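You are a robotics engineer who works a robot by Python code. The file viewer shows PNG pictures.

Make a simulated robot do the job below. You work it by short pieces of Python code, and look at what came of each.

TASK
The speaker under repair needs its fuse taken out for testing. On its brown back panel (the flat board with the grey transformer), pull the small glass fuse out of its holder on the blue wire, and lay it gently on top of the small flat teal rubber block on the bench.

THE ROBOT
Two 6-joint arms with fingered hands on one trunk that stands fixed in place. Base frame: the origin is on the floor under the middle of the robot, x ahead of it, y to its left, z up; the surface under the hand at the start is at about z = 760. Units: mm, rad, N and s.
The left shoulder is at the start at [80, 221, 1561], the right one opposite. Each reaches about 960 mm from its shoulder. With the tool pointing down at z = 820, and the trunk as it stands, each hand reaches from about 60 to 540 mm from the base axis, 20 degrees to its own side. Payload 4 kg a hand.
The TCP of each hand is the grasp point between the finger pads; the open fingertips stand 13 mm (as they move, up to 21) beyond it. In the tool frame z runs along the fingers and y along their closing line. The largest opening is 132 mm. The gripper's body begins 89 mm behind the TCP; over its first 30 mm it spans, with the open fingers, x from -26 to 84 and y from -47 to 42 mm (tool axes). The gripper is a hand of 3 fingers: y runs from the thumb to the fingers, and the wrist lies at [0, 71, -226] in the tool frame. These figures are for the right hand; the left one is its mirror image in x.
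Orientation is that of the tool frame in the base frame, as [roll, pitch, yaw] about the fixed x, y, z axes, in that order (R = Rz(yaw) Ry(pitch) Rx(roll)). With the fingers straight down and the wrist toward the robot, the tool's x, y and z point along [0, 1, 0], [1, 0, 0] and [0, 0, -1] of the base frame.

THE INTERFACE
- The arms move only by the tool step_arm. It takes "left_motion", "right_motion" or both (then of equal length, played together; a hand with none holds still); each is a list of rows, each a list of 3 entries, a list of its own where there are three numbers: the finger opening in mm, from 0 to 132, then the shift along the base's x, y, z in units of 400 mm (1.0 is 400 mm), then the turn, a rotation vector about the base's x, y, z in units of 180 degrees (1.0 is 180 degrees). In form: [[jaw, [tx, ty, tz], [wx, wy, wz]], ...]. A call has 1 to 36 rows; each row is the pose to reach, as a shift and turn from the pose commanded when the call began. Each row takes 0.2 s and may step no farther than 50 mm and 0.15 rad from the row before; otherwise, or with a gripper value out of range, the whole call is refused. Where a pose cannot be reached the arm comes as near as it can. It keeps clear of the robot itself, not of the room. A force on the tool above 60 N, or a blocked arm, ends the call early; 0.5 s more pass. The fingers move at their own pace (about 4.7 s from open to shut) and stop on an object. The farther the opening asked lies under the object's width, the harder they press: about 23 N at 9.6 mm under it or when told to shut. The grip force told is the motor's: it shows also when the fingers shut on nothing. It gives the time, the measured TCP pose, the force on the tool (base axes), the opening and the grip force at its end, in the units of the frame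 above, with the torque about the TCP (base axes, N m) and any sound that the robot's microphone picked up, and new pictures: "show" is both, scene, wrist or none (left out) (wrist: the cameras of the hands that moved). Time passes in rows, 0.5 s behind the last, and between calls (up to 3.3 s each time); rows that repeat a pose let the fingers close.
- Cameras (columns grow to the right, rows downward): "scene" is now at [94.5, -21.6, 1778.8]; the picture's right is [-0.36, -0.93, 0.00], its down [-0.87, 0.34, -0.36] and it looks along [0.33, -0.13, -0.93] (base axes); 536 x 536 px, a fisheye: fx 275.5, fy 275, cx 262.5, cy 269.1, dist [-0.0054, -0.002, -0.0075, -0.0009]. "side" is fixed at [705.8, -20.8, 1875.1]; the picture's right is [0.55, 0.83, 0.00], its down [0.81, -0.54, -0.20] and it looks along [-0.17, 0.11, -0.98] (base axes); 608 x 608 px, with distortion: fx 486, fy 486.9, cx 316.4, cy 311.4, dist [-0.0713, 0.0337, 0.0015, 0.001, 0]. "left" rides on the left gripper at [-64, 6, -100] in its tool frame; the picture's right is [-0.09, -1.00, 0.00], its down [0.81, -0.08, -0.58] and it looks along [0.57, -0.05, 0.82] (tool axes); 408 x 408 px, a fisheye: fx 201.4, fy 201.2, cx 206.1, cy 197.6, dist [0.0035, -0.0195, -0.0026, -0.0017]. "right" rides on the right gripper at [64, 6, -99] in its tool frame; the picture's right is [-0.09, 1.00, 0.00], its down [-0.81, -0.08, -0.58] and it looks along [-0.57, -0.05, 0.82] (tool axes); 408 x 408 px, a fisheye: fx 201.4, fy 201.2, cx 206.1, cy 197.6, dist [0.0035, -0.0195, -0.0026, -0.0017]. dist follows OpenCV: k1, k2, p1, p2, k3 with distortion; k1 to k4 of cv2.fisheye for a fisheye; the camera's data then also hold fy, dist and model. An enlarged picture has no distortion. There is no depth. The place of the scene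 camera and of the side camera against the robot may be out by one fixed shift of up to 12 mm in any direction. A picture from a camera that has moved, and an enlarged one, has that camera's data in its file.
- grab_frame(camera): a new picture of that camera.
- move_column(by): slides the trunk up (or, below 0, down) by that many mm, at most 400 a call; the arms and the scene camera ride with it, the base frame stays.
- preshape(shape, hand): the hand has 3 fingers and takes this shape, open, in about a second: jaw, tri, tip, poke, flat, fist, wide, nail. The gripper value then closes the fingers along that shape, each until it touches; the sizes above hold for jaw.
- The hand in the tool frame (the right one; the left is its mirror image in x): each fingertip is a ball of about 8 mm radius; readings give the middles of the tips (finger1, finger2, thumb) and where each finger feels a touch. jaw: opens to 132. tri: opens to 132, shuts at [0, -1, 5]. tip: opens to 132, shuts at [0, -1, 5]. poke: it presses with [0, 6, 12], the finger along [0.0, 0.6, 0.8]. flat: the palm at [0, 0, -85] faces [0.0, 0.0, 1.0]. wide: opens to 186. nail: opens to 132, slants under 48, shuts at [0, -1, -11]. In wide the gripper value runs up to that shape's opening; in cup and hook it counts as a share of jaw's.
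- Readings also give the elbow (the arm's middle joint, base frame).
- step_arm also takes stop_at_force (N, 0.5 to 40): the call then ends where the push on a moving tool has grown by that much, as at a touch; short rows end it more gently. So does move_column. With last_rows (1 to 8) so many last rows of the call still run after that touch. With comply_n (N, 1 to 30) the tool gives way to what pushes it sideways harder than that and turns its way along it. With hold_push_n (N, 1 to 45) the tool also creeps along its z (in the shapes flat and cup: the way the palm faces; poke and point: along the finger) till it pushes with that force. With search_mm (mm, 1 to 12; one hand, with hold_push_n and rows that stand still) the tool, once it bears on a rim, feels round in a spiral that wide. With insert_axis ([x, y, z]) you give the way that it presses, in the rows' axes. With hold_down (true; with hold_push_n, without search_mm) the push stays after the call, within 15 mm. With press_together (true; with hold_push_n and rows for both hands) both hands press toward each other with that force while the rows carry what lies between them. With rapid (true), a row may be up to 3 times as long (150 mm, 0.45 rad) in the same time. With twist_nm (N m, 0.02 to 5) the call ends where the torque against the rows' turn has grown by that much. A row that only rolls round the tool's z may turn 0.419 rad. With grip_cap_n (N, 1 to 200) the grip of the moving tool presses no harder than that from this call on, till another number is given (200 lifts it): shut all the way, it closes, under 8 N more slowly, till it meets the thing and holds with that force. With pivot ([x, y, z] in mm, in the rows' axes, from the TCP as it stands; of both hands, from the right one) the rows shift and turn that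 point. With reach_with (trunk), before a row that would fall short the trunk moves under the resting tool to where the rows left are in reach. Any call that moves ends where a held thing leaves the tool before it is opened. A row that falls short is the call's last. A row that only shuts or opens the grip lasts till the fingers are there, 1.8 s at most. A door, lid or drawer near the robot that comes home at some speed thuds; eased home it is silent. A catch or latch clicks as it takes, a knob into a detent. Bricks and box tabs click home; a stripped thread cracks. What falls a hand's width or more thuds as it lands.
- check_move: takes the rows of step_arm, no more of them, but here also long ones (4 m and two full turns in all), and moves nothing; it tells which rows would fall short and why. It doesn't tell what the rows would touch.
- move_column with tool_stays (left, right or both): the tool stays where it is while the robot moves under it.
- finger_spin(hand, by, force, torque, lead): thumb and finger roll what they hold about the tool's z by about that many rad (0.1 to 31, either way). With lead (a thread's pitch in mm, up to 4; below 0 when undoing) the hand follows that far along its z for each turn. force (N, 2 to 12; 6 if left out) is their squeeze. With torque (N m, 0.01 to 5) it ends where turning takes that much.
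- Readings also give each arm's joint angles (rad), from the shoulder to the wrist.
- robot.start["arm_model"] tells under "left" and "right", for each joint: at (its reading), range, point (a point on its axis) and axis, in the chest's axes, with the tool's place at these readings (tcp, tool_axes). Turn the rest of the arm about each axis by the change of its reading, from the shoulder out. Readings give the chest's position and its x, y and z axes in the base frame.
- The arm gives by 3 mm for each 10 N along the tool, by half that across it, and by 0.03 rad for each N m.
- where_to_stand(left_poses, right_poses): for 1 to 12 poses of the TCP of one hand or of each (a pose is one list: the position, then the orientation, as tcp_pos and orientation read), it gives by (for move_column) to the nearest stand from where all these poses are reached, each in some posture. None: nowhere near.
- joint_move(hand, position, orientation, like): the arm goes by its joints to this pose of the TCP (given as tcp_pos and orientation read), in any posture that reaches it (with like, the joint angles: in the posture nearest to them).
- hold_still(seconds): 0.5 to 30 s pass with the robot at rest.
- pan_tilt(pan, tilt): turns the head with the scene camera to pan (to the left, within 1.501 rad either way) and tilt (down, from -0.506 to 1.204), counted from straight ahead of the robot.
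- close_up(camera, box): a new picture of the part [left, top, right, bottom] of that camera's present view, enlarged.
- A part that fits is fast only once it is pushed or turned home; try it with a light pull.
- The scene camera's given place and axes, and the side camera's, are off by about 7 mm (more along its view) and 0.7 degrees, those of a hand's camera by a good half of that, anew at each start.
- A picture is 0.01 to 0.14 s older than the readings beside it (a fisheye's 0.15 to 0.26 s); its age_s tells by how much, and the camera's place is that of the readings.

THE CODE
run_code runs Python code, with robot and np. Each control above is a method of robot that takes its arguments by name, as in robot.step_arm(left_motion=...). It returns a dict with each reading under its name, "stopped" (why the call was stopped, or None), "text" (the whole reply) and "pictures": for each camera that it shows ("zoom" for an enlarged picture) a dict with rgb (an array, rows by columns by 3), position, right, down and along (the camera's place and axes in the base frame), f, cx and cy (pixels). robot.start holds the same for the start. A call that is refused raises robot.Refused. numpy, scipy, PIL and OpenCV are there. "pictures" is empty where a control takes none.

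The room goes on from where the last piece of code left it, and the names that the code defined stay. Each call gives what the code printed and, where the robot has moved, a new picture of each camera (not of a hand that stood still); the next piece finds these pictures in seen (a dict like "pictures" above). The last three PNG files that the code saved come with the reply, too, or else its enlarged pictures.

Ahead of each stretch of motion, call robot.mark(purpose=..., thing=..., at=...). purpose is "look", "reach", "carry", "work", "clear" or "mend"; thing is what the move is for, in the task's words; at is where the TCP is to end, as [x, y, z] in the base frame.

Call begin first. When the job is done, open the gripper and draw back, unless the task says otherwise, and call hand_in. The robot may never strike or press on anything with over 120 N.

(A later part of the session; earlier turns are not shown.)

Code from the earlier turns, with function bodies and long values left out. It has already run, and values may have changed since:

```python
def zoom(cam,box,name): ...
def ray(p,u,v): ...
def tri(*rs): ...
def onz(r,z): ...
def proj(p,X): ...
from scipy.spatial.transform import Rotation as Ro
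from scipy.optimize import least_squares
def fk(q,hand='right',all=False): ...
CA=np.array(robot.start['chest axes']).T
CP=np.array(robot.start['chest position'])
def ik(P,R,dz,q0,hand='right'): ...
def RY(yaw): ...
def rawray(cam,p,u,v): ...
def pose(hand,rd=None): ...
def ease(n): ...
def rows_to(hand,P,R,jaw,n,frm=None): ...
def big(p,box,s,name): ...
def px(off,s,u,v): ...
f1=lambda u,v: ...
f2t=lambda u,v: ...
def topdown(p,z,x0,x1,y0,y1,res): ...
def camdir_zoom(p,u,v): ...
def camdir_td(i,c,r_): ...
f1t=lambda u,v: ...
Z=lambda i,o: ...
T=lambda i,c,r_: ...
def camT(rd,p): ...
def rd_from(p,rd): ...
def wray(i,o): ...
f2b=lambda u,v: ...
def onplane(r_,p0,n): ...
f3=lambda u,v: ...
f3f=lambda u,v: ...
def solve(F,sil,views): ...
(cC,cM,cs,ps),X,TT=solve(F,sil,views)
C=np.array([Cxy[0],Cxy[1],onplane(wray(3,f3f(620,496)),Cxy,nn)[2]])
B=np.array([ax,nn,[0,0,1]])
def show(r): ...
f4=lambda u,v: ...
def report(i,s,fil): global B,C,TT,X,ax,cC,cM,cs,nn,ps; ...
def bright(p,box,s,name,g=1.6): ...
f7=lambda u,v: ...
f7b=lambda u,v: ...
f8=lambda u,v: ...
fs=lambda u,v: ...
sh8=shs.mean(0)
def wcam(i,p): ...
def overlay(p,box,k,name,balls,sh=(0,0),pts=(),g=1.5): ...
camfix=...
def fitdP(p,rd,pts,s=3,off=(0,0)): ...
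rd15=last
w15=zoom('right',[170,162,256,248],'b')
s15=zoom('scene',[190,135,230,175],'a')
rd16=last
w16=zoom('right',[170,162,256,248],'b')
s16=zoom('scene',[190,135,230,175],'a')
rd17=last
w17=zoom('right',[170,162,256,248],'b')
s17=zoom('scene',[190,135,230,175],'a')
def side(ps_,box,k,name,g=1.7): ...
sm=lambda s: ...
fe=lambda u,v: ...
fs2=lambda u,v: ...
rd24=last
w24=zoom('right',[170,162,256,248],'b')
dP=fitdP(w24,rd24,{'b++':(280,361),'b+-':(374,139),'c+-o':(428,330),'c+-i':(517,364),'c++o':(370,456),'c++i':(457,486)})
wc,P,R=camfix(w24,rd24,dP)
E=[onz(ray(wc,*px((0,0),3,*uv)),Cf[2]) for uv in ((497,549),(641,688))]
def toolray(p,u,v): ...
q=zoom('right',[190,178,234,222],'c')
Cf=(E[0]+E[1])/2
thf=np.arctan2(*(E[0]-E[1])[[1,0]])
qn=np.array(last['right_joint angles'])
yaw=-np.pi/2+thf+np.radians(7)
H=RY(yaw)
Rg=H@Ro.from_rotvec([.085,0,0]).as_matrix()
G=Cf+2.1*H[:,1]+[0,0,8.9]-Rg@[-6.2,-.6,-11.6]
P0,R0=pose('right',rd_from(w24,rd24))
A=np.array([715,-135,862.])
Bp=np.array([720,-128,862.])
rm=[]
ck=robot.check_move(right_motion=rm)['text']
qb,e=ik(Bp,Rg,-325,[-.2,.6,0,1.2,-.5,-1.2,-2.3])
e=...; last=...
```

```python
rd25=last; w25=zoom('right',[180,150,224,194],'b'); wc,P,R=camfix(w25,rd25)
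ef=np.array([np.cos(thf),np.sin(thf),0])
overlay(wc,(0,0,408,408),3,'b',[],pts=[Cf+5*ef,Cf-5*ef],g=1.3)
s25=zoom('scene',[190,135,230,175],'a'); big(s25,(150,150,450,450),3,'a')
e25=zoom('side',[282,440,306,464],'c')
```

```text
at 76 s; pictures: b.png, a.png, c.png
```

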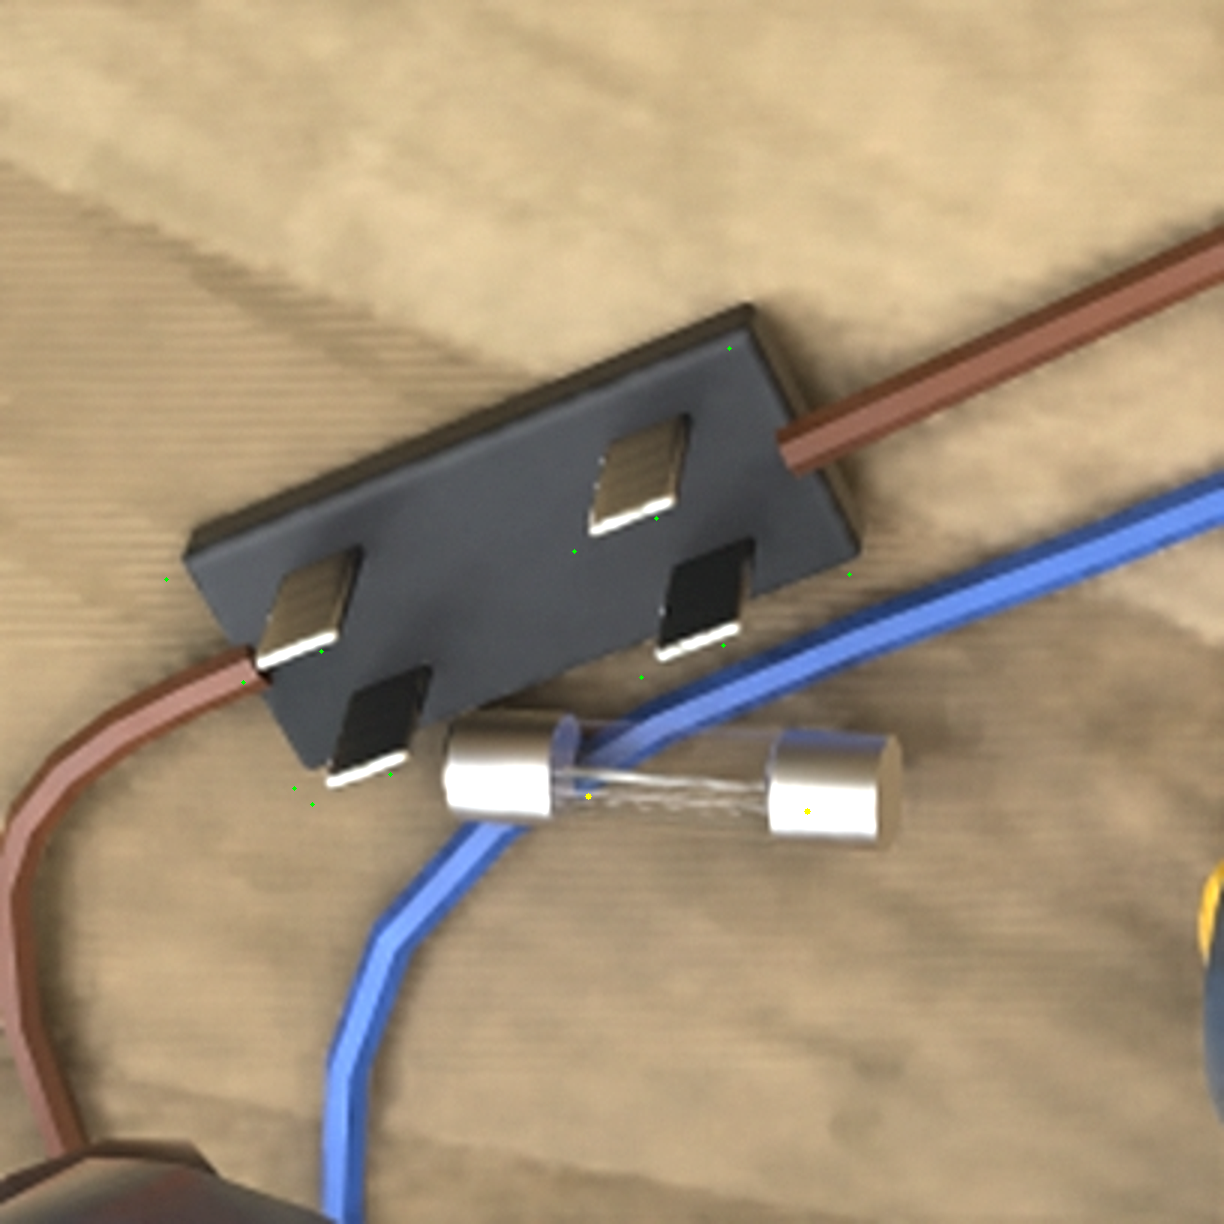

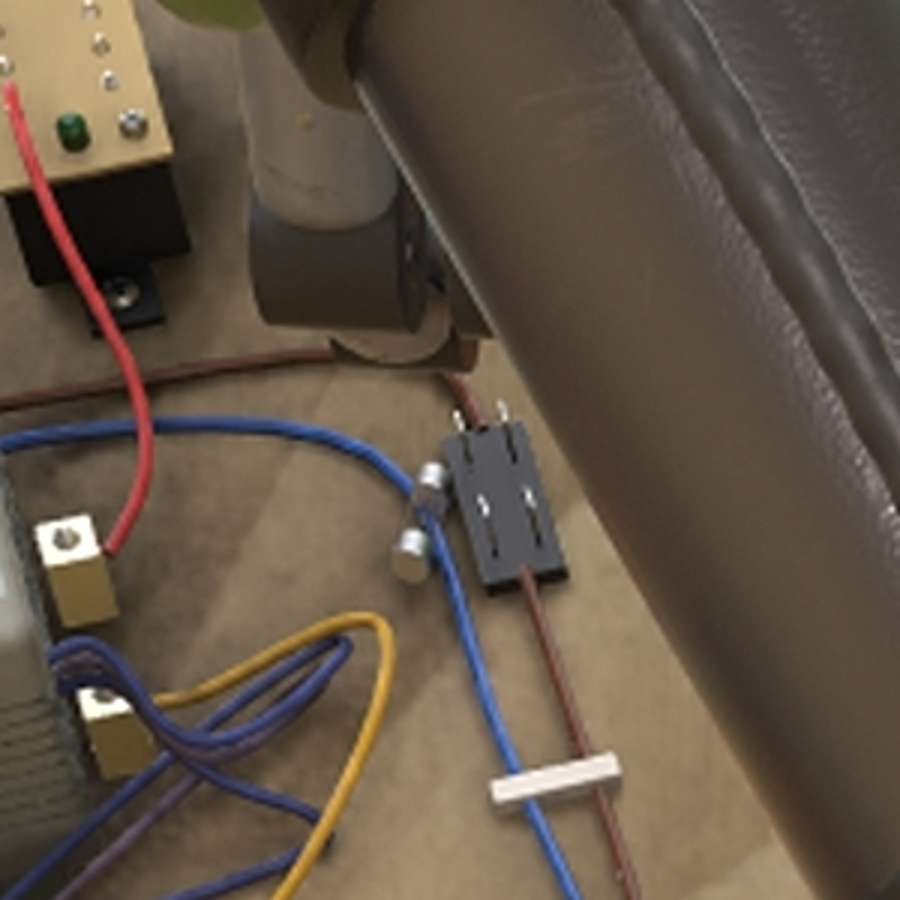

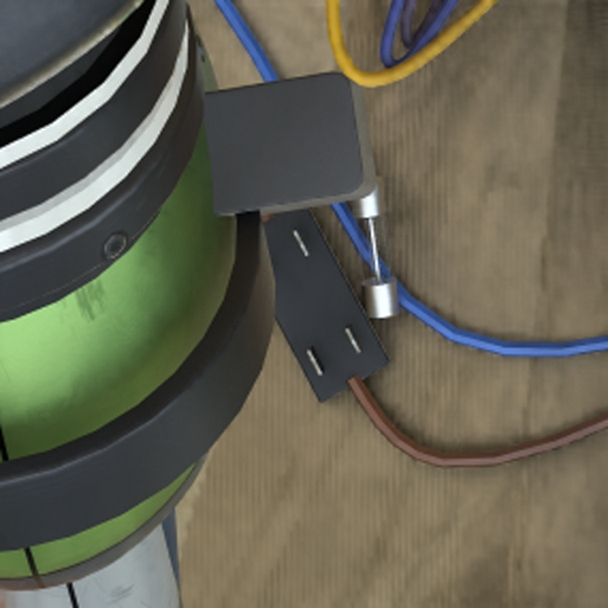

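```python
dP=fitdP(w25,rd25,{'b+-':(183,559),'b--':(748,328),'b-+':(862,551),'c+-o':(262,662),'c+-i':(331,637),'c++o':(331,781),'c++i':(402,757),'c-+i':(661,654),'c-+o':(735,628),'c--i':(594,528),'c--o':(668,502)})
shift=-dP*[1,1,0]
for k in X:
    if k[0] in 'bc': X[k]=X[k]+shift
C=C+shift
E=[onz(ray(wc,*px((0,0),3,*uv)),Cf[2]) for uv in ((565,770),(781,786))]
Cf=(E[0]+E[1])/2; thf=np.arctan2(*(E[0]-E[1])[[1,0]]); print(Cf,B@(Cf-C),thf,np.linalg.norm(E[0]-E[1]))
E2=[onz(ray(e25,*uv),Cf[2]) for uv in ((370,219),(378,280))]; print('side',np.arctan2(*(E2[1]-E2[0])[[1,0]]))
yaw=-np.pi/2+thf+np.radians(7); H=RY(yaw); Rg=H@Ro.from_rotvec([.085,0,0]).as_matrix()
G=Cf+2.1*H[:,1]+[0,0,8.9]-Rg@[-6.2,-.6,-11.6]; tgt=G+[0,0,11]
robot.mark(purpose="mend",thing="glass fuse",at=G.tolist())
P0,R0=pose('right',rd_from(w25,rd25)); w=Ro.from_matrix(Rg@R0.T).as_rotvec(); rm=[]
for i in range(1,11):
    s=sm(i/7); p=P0+(tgt-P0)*s; p[2]=P0[2]+(tgt[2]-P0[2])*sm(i/9); rm.append([16.,((p-P0)/400).tolist(),(w*s/np.pi).tolist()])
ck=robot.check_move(right_motion=rm)['text'];print(ck)
if ck.startswith('every'):
    last=robot.step_arm(right_motion=rm); show(last)
    rd26=last; w26=zoom('right',[170,162,256,248],'b'); s26=zoom('scene',[190,135,230,175],'a'); print(rd_from(w26,rd26))
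    TN=np.array([[12,16.3,-10.8],[-12,16.3,-10.8],[0,-17.4,-11.9]])
    wc,P,R=camfix(w26,rd26); tips=[P+R@t for t in TN]
    for t in tips: print(H.T@(t-Cf))
    ef=np.array([np.cos(thf),np.sin(thf),0])
    overlay(s26,(200,215,380,395),6,'a',tips,sh8,pts=[Cf+5*ef,Cf-5*ef]); overlay(wc,(0,0,408,408),3,'b',tips,pts=[Cf+5*ef,Cf-5*ef])
```

```text
dP [0.997 0.402 0.235] 1.2699072259585573
[ 749.685 -103.03   776.817] [-1.406 12.666 -3.45 ] -0.5529371208596418 9.842841622971095
side -0.4455792403793434
every row is in reach
right fingertips at the last pose, as now bent (base frame): [[725.0, -112.0, 795.0], [735.0, -90.0, 795.0], [760.0, -114.0, 799.0]]
time: 78.5
right_tcp_pos: [745.6, -107.3, 786.5]
right_orientation: [-3.06, 0.004, -2.004]
right_contact_force: [-0.9, -0.3, -0.5]
right_ft_torque: [0.0, -0.01, 0.01]
right_opening: 16.2
right_grasp_force: 0.1
right_shape: nail
right_fingertips: [[11.5, 16.2, -11.0], [-12.5, 16.2, -11.1], [0.6, -17.4, -12.5]]
right_joint angles: [-0.251, 0.656, 0.0, 1.154, -0.496, -1.196, -2.419]
right_elbow: [330.8, -157.3, 963.0]
right joints allow a turn about the tool's z of: [1.222, -0.349]
{'right_tcp_pos': array([ 745.475, -106.935,  785.772]), 'right_orientation': array([-3.059,  0.002, -2.006]), 'right_fingertips': [[11.5, 16.2, -11.0], [-12.5, 16.2, -11.1], [0.6, -17.4, -12.5]]}
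[ 17.259  19.383 -18.339]
[ -6.741  19.287 -18.393]
[  5.402 -14.157 -22.258]
at 78 s; pictures: scene, right, side, a.png, b.png
```

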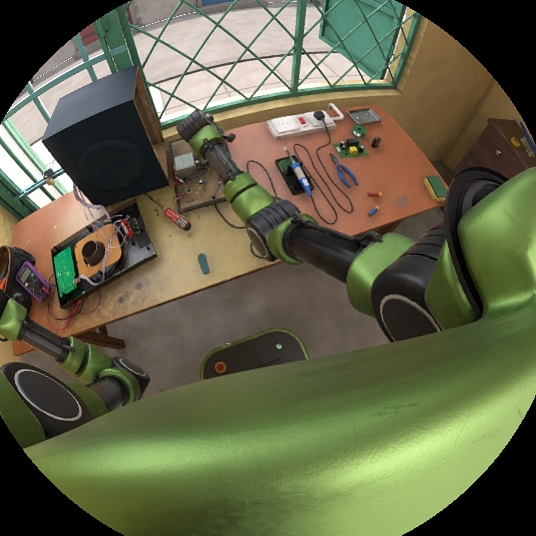

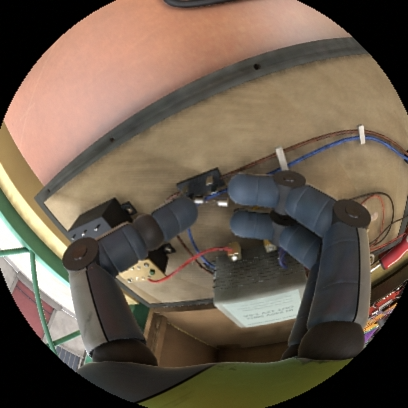

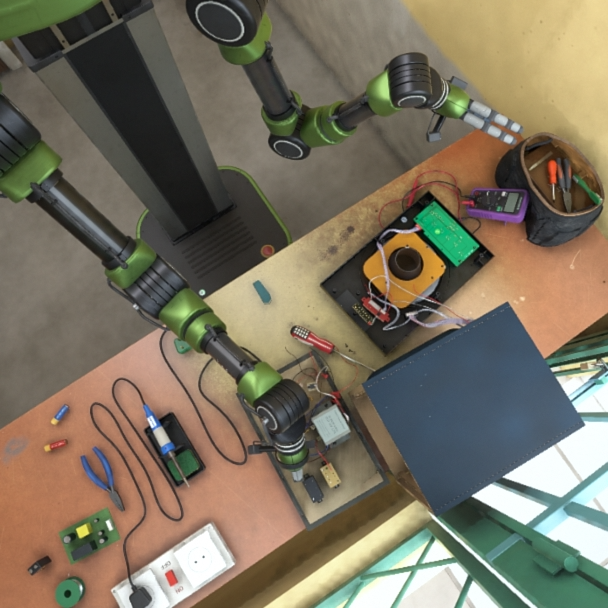

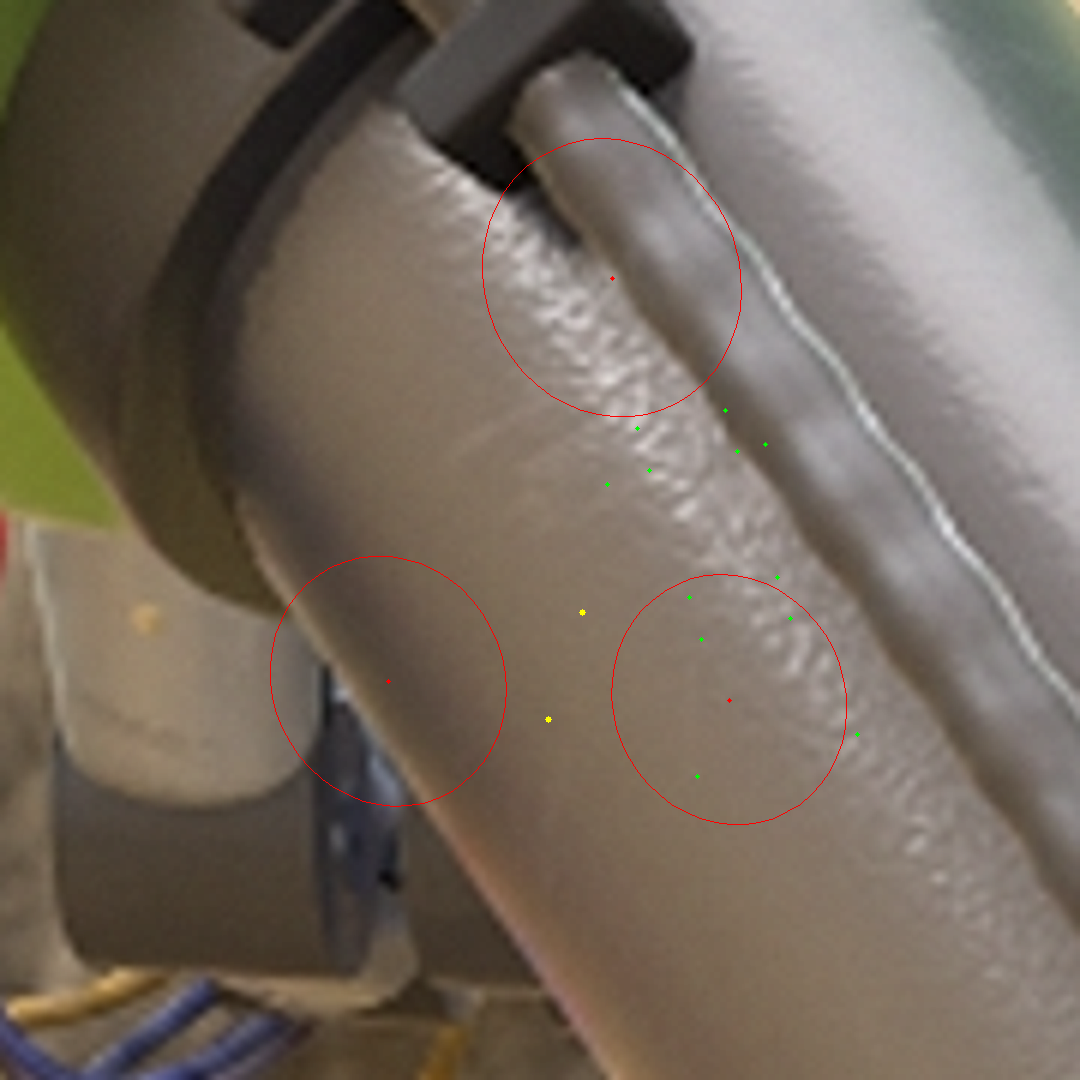

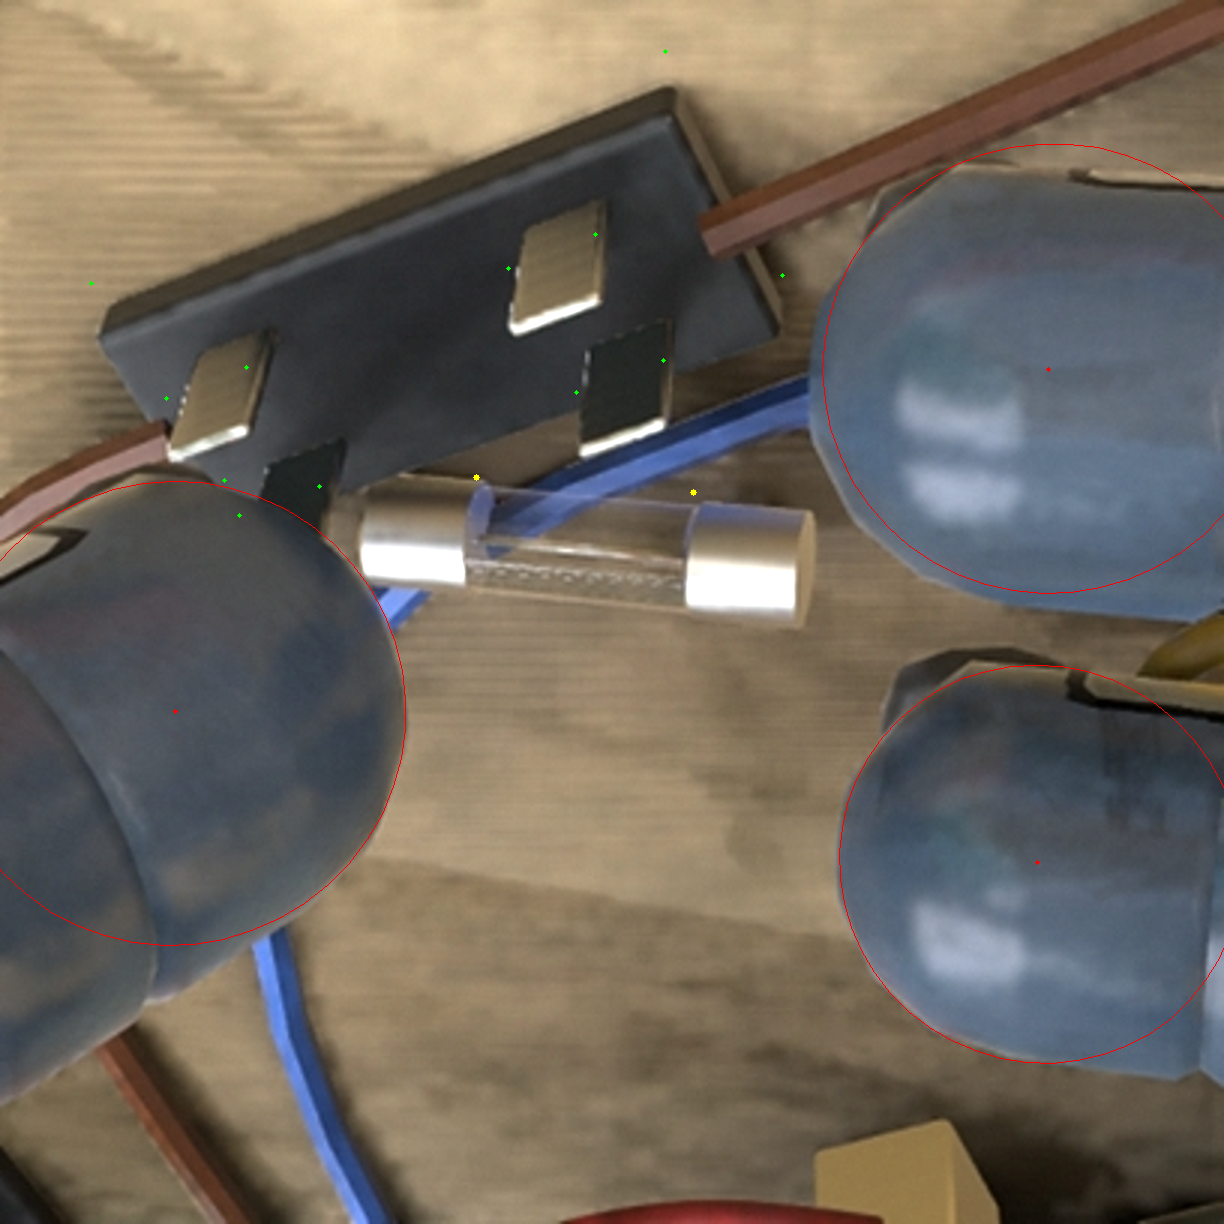

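```python
pts26={'b+-':(96,341),'b--':(672,113),'b-+':(782,335),'c+-o':(173,456),'c+-i':(245,431),'c-+i':(583,451),'c-+o':(664,423),'c--i':(513,329),'c--o':(598,299)}
def fit6(p,rd,pts):
    wc,P,R=camfix(p,rd)
    def f(d):
        Rz=Ro.from_rotvec([0,0,d[3]]).as_matrix()
        return np.concatenate([proj(wc,C+Rz@(X[k]-C)+d[:3])-px((0,0),3,*uv) for k,uv in pts.items()])
    o=least_squares(f,np.zeros(4)); print('holder shift',o.x,np.abs(o.fun).max()); return o.x
fit6(w26,rd26,pts26)
for z in (775.8,776.8,777.8):
    E=[onz(ray(wc,*px((0,0),3,*uv)),z) for uv in ((482,533),(694,556),(807,568))]
    print(z,E[0],np.linalg.norm(E[0]-E[2]),np.arctan2(*(E[0]-E[2])[[1,0]]))
big(e25,(250,170,430,420),5,'a'); big(s25,(265,275,355,360),10,'c')
```

```text
holder shift [ 0.912  2.046  1.201 -0.002] 1.8231792808784775
775.8 [ 755.776 -102.197  775.8  ] 15.373105380775163 -0.5996778425128979
776.8 [ 755.32  -102.783  776.8  ] 15.225754255869035 -0.5996778425129049
777.8 [ 754.865 -103.37   777.8  ] 15.07840313096307 -0.5996778425129011
at 78 s; pictures: a.png, c.png
```

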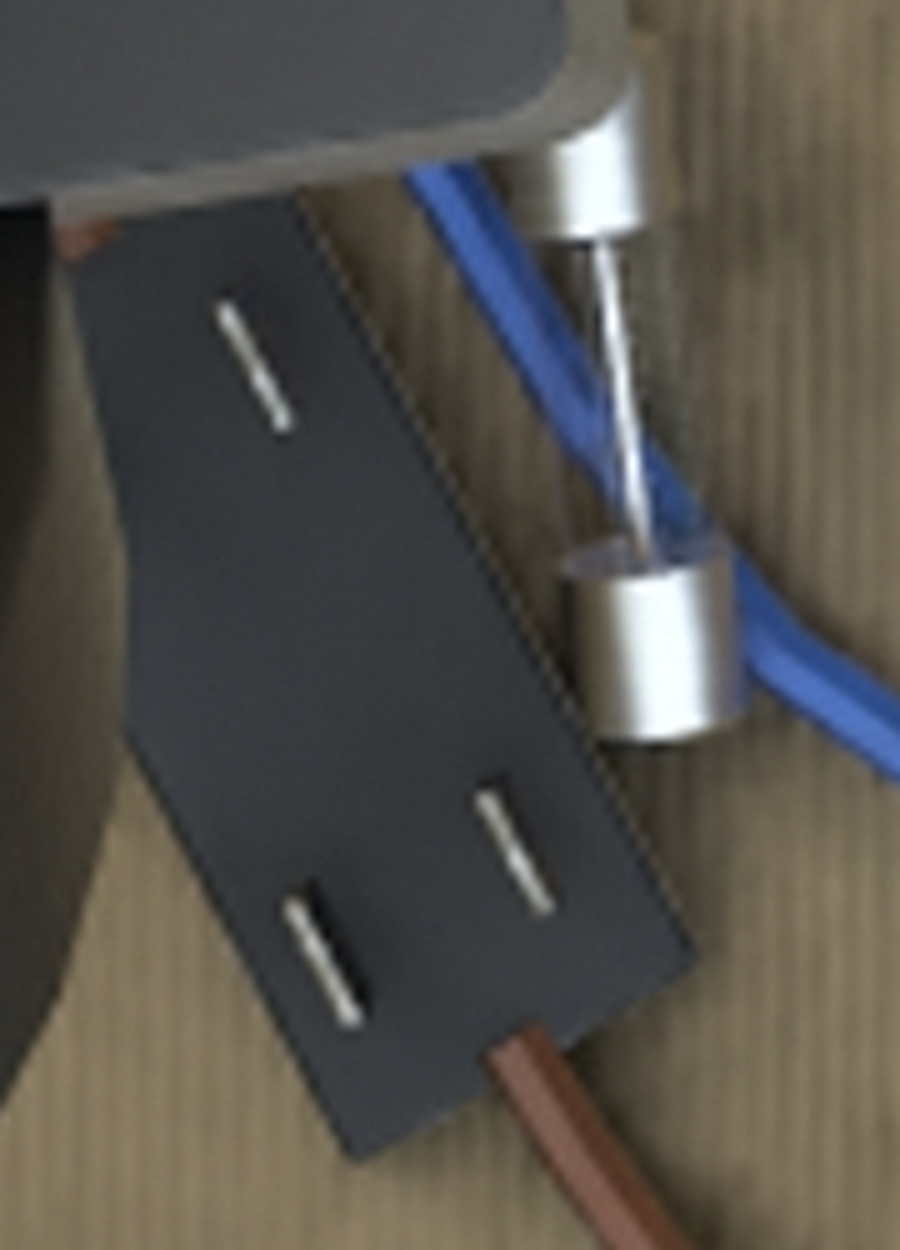

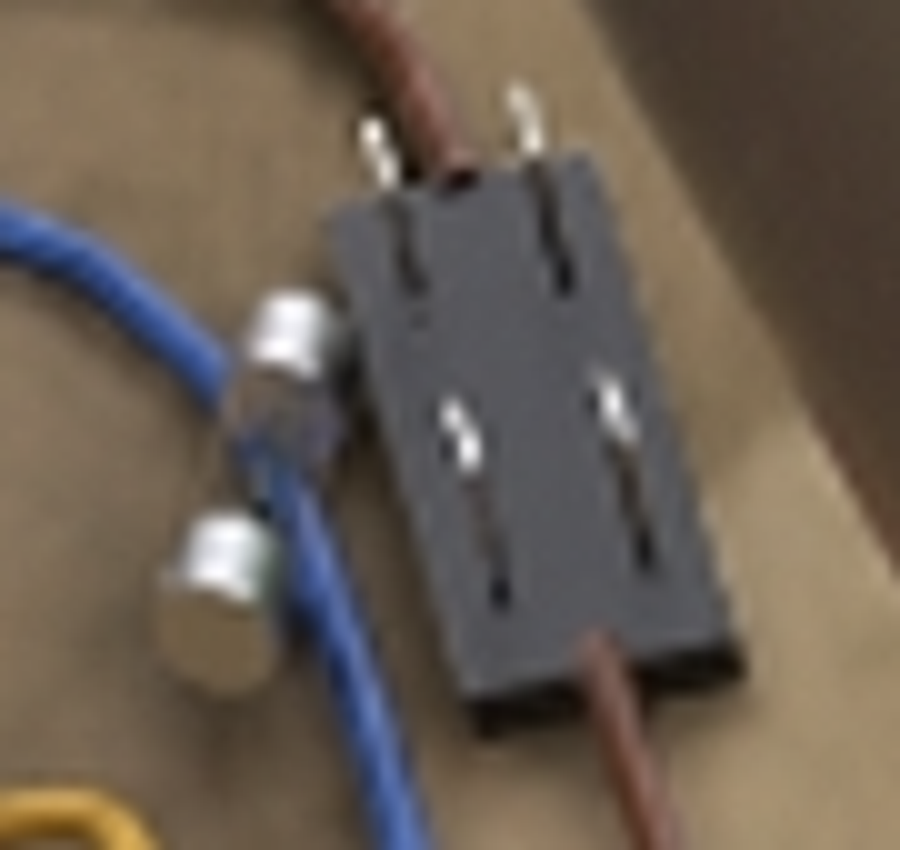

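```python
fe=lambda u,v:np.array(px((250,170),5,u,v)); fs2=lambda u,v:np.array(px((265,275),10,u,v))
se={'b++':(698,962),'b+-':(355,1163),'c-+o':(225,310),'c-+i':(285,425),'c++i':(486,797),'c++o':(546,907),'c+-i':(294,905),'c+-o':(352,1018)}
she=np.array([fe(*uv)-proj(e25,X[k]) for k,uv in se.items()]);print(she.std(0));she=she.mean(0)
ss={'b-+':(475,705),'b--':(745,640),'b++':(325,212),'b+-':(592,150),'c++o':(372,125),'c+-o':(518,93),'c-+i':(453,405),'c--i':(605,378)}
shs=np.array([fs2(*uv)-proj(s25,X[k]) for k,uv in ss.items()]);print(shs.std(0));shs=shs.mean(0)
dP=fitdP(w26,rd26,pts26); wc,P,R=camfix(w26,rd26,dP)
rw=lambda u,v:ray(wc,*px((0,0),3,u,v)); rs_=lambda u,v:ray(e25,*(fe(u,v)-she)); rc=lambda u,v:ray(s25,*(fs2(u,v)-shs))
A1,e1_=tri(rw(481,535),rs_(646,556),rc(283,425)); A2,e2_=tri(rw(694,557),rs_(600,222)); A3,e3_=tri(rw(807,568),rc(222,635))
for A_,e_ in ((A1,e1_),(A2,e2_),(A3,e3_)): print(B@(A_-C),np.round(e_,2))
for d in (A1-A2,A1-A3): print(np.linalg.norm(d),np.arctan2(d[1],d[0]),np.degrees(np.arcsin(d[2]/np.linalg.norm(d))))
for t in TN: print('tip',B@(P+R@t-C))
# yellow wire near the fingers
print(R.T@(A1-P),R.T@(A3-P))
```

```text
[0.573 0.976]
[0.392 0.37 ]
dP [-1.16  -2.357 -0.562] 2.3572677881665958
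[ 2.907 10.21  -2.973] [0.1  0.16 0.07]
[-6.283 13.765 -0.814] [0.14 0.14]
[-11.156  15.516   0.505] [0.11 0.11]
10.087040976160685 -0.4408255351226646 -12.359130731476505
15.427583418039506 -0.43255036738342667 -13.026560076385033
tip [-26.605   0.883  14.327]
tip [-18.083  23.319  14.381]
tip [ 8.963  0.2   18.245]
[-7.159 -6.455  8.497] [-7.134  8.236  3.785]
at 78 s; pictures: none, as the robot has not moved
```

```python
Cf=(A1+A2)/2; thf=-.435; pf=np.radians(12.7)
ef=np.array([np.cos(thf)*np.cos(pf),np.sin(thf)*np.cos(pf),-np.sin(pf)])
yaw=-np.pi/2+thf+np.radians(6); H=RY(yaw); Rg=H@Ro.from_rotvec([-.07,0,0]).as_matrix()
TN=np.array([[12,14.5,-10.9],[-12,14.5,-10.9],[0,-15.7,-12.]])
thumb=Cf+H@[6.2,-14.0,0]; thumb[2]=C[2]-3.3+10.3
G=thumb-Rg@TN[2]; d=G-P; w=Ro.from_matrix(Rg@R.T).as_rotvec(); print(G,d,w)
for t in TN: print(B@(G+Rg@t-C))
robot.mark(purpose="mend",thing="glass fuse",at=(G-dP).tolist())
rm=rows_to('right',G+[0,0,6],Rg,13,5,frm=(P,R)); rm.append(rm[-1])
last=robot.step_arm(right_motion=rm); show(last)
def look(tag):
    global wc,P,R
    w_=zoom('right',[170,162,256,248],'b'); wc,P,R=camfix(w_,last); tips=[P+R@t for t in TN]; print(rd_from(w_,last))
    for t in tips: print(H.T@(t-Cf))
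    overlay(wc,(0,0,408,408),3,'b',tips,pts=[Cf+5*ef,Cf-5*ef,Cf-10*ef]); return w_
rd27=last; w27=look('27')
```

```text
[ 744.979 -108.74   776.394] [ 0.664  0.552 -8.816] [0.055 0.143 0.104]
[-22.006  -1.465   8.015]
[-15.87   21.737   8.015]
[10.261  2.414  7.   ]
time: 79.9
right_tcp_pos: [745.6, -107.3, 782.4]
right_orientation: [3.07, 0.002, -1.893]
right_contact_force: [-0.2, 0.1, -0.4]
right_ft_torque: [0.01, 0.0, -0.06]
right_opening: 13.2
right_grasp_force: 0.0
right_shape: nail
right_fingertips: [[12.2, 13.8, -11.5], [-11.9, 15.0, -9.6], [0.6, -15.5, -11.7]]
right_joint angles: [-0.208, 0.747, 0.0, 1.016, -0.321, -1.216, -2.581]
right_elbow: [355.9, -160.4, 985.2]
right joints allow a turn about the tool's z of: [0.873, -0.349]
{'right_tcp_pos': array([ 746.076, -107.64 ,  783.197]), 'right_orientation': array([ 3.071, -0.   , -1.894]), 'right_fingertips': [[12.2, 13.8, -11.5], [-11.9, 15.0, -9.6], [0.6, -15.5, -11.7]]}
[ 16.891  15.435 -16.724]
[ -7.108  15.599 -16.712]
[  4.686 -14.685 -15.687]
at 80 s; pictures: scene, right, side, b.png
```

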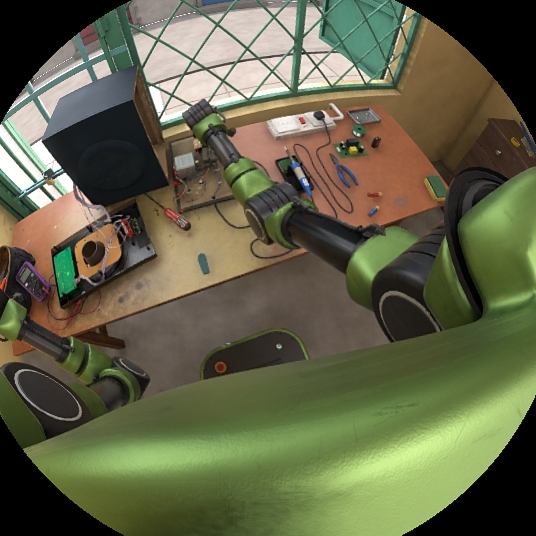

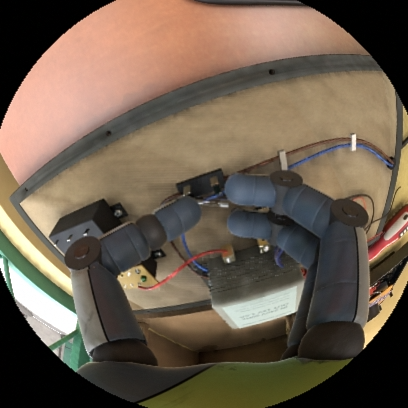

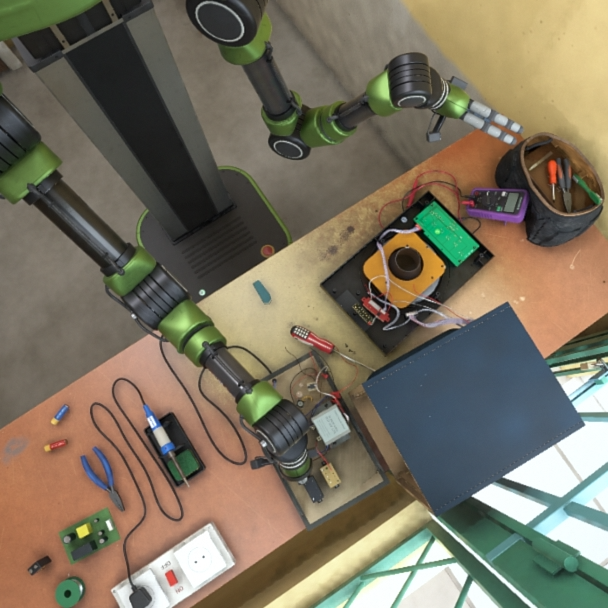

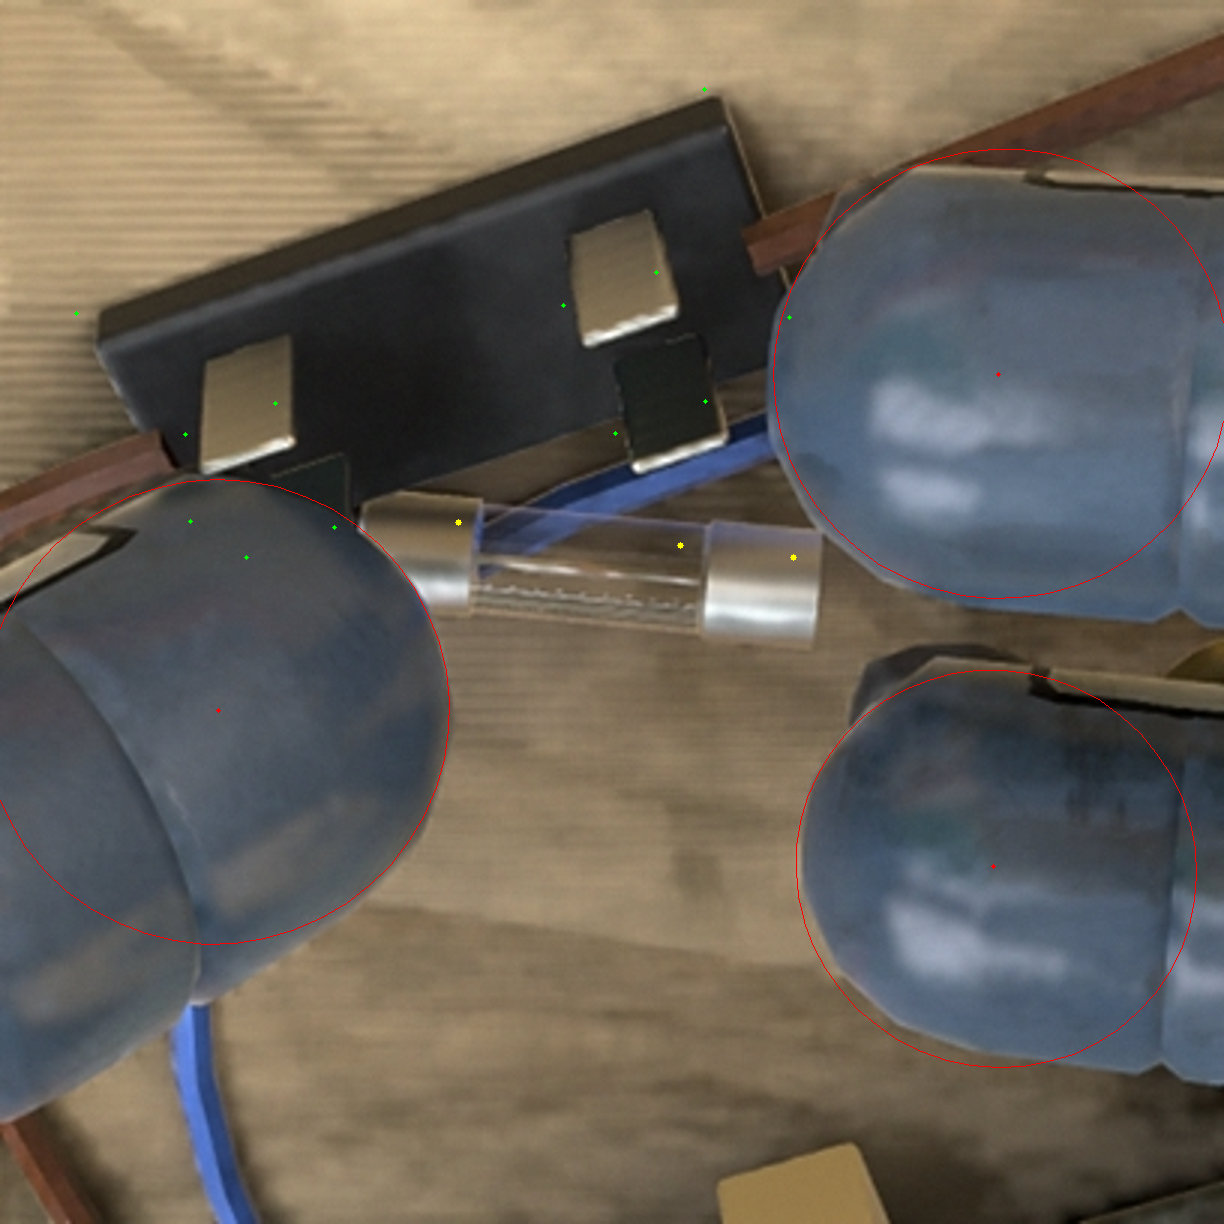

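```python
pts27={'b+-':(94,346),'b--':(727,125),'c+-o':(204,468),'c+-i':(291,440),'c-+i':(636,467),'c-+o':(724,437),'c--i':(587,341),'c--o':(675,310)}
fit6(w27,rd27,pts27)
dP=fitdP(w27,rd27,pts27); wc,P,R=camfix(w27,rd27,dP)
for t in TN: print(H.T@(P+R@t-Cf))
d=thumb-(P+R@TN[2]); print(d); dz=-d[2]
robot.mark(purpose="mend",thing="glass fuse",at=(G-dP).tolist())
zs=[1.5,dz-3,dz-2]+list(np.arange(dz-1.3,dz+3.2,.7))
rm=[[13.,[d[0]*min(1,(i+1)/2)/400,d[1]*min(1,(i+1)/2)/400,-z/400],[0,0,0]] for i,z in enumerate(zs)]
last=robot.step_arm(right_motion=rm,stop_at_force=3.5); show(last)
rd28=last; w28=look('28')
```

```text
holder shift [-0.255  1.195  1.17  -0.004] 1.085294987924442
dP [ 0.13  -1.599 -0.48 ] 1.5994496679784886
[ 18.362  14.793 -16.244]
[ -5.637  14.957 -16.232]
[  6.156 -15.327 -15.207]
[-1.269  0.389 -6.314]
time: 82.5
right_tcp_pos: [744.8, -105.4, 776.1]
right_orientation: [3.071, 0.002, -1.893]
right_contact_force: [0.1, -0.7, 2.7]
right_ft_torque: [0.0, -0.03, 0.01]
right_opening: 12.6
right_grasp_force: 0.0
right_shape: nail
right_fingertips: [[12.2, 13.8, -11.5], [-11.9, 15.0, -9.6], [0.6, -15.5, -11.7]]
right_touch: [-, -, [1.7, -12.7, -1.4]]
right_joint angles: [-0.211, 0.74, 0.0, 1.009, -0.325, -1.206, -2.574]
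right_elbow: [353.1, -161.7, 983.5]
right joints allow a turn about the tool's z of: [0.873, -0.349]
stopped in row 10 (right hand): the force on the tool changed by as much as was asked; the commanded pose now lies on the row's line, as far along as the tool got
{'right_tcp_pos': array([ 745.84 , -107.035,  777.652]), 'right_orientation': array([ 3.073,  0.   , -1.895]), 'right_fingertips': [[12.2, 13.8, -11.5], [-11.9, 15.0, -9.6], [0.6, -15.5, -11.7]]}
[ 16.39   15.888 -11.144]
[ -7.61   16.023 -11.154]
[  4.22  -14.248 -10.171]
at 82 s; pictures: scene, right, side, b.png
```

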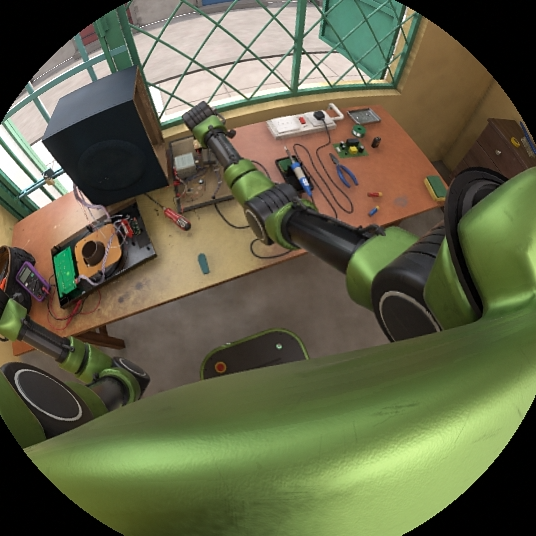

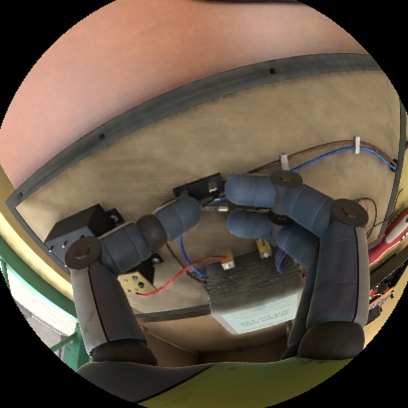

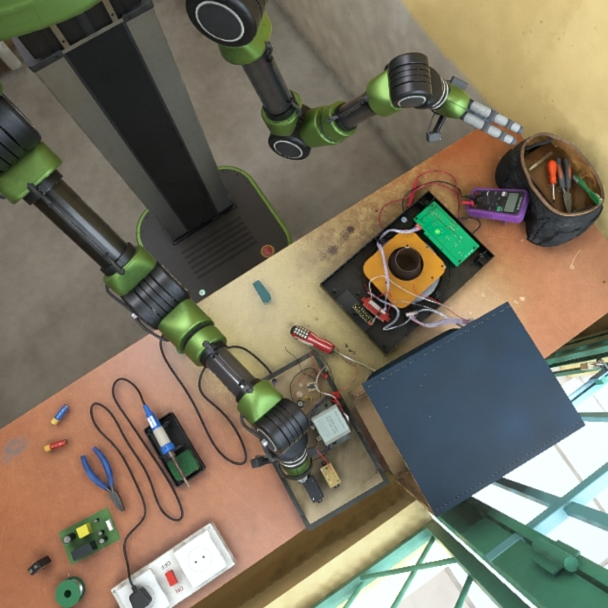

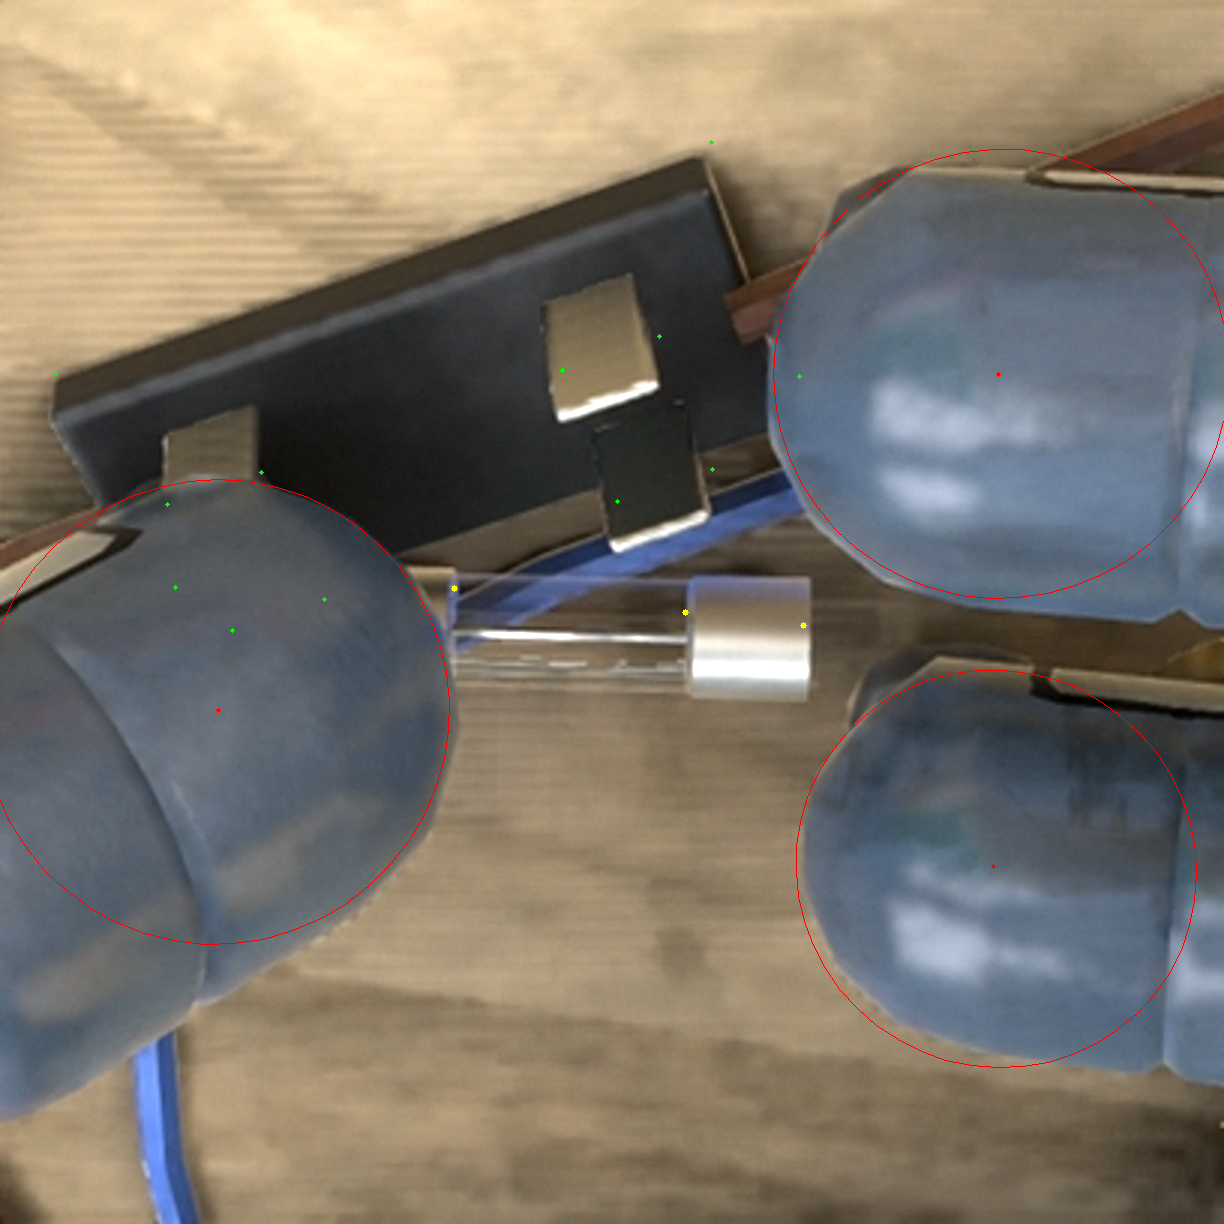

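```python
pts28={'b+-':(49,420),'b--':(708,188),'c-+i':(617,548),'c-+o':(706,514),'c--i':(560,416),'c--o':(655,385)}
o=fit6(w28,rd28,pts28)
def fitz(p,rd,pts,dz):
    def f(d):
        wc,_,_=camfix(p,rd,[d[0],d[1],dz]); return np.concatenate([proj(wc,X[k])-px((0,0),3,*uv) for k,uv in pts.items()])
    o=least_squares(f,np.zeros(2)); return np.r_[o.x,dz]
for dz in (-.7,-1.5,-2.2):
    dP=fitz(w28,rd28,pts28,dz); wc,P,R=camfix(w28,rd28,dP)
    a1=onz(ray(wc,*px((0,0),3,452,632)),A1[2]); a3=onz(ray(wc,*px((0,0),3,809,639)),A3[2]-.1); e=(a1-a3)/np.linalg.norm(a1-a3)
    print(dz,'len',np.linalg.norm(a1-a3),'thumb end',R.T@(a1+5*e-P),'finger end',R.T@(a3-P),'thumb over base',(P+R@TN[2])[2]-C[2]+3.3,B@(a1-C),B@(a3-C))
q=zoom('right',[200,185,244,229],'c'); bright(q,(0,0,408,408),2,'c',1.8)
s28=zoom('scene',[190,135,230,175],'a'); bright(s28,(150,150,450,450),3,'a',1.4)
```

```text
holder shift [0.716 1.071 1.347 0.003] 1.0607082844770162
-0.7 len 15.358779356635313 thumb end [ -5.602 -12.312  -0.087] finger end [-5.542  7.809 -3.188] thumb over base 10.877807856745608 [ 2.888 10.438 -2.973] [-11.63   14.142   0.405]
-1.5 len 15.23159072551902 thumb end [ -4.998 -12.23   -0.874] finger end [-4.908  7.76  -3.994] thumb over base 10.077807856745654 [ 2.819 10.356 -2.973] [-11.578  14.006   0.405]
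-2.2 len 15.12037372772037 thumb end [ -4.47  -12.158  -1.563] finger end [-4.354  7.716 -4.698] thumb over base 9.377807856745608 [ 2.759 10.285 -2.973] [-11.532  13.887   0.405]
at 82 s; pictures: c.png, a.png
```

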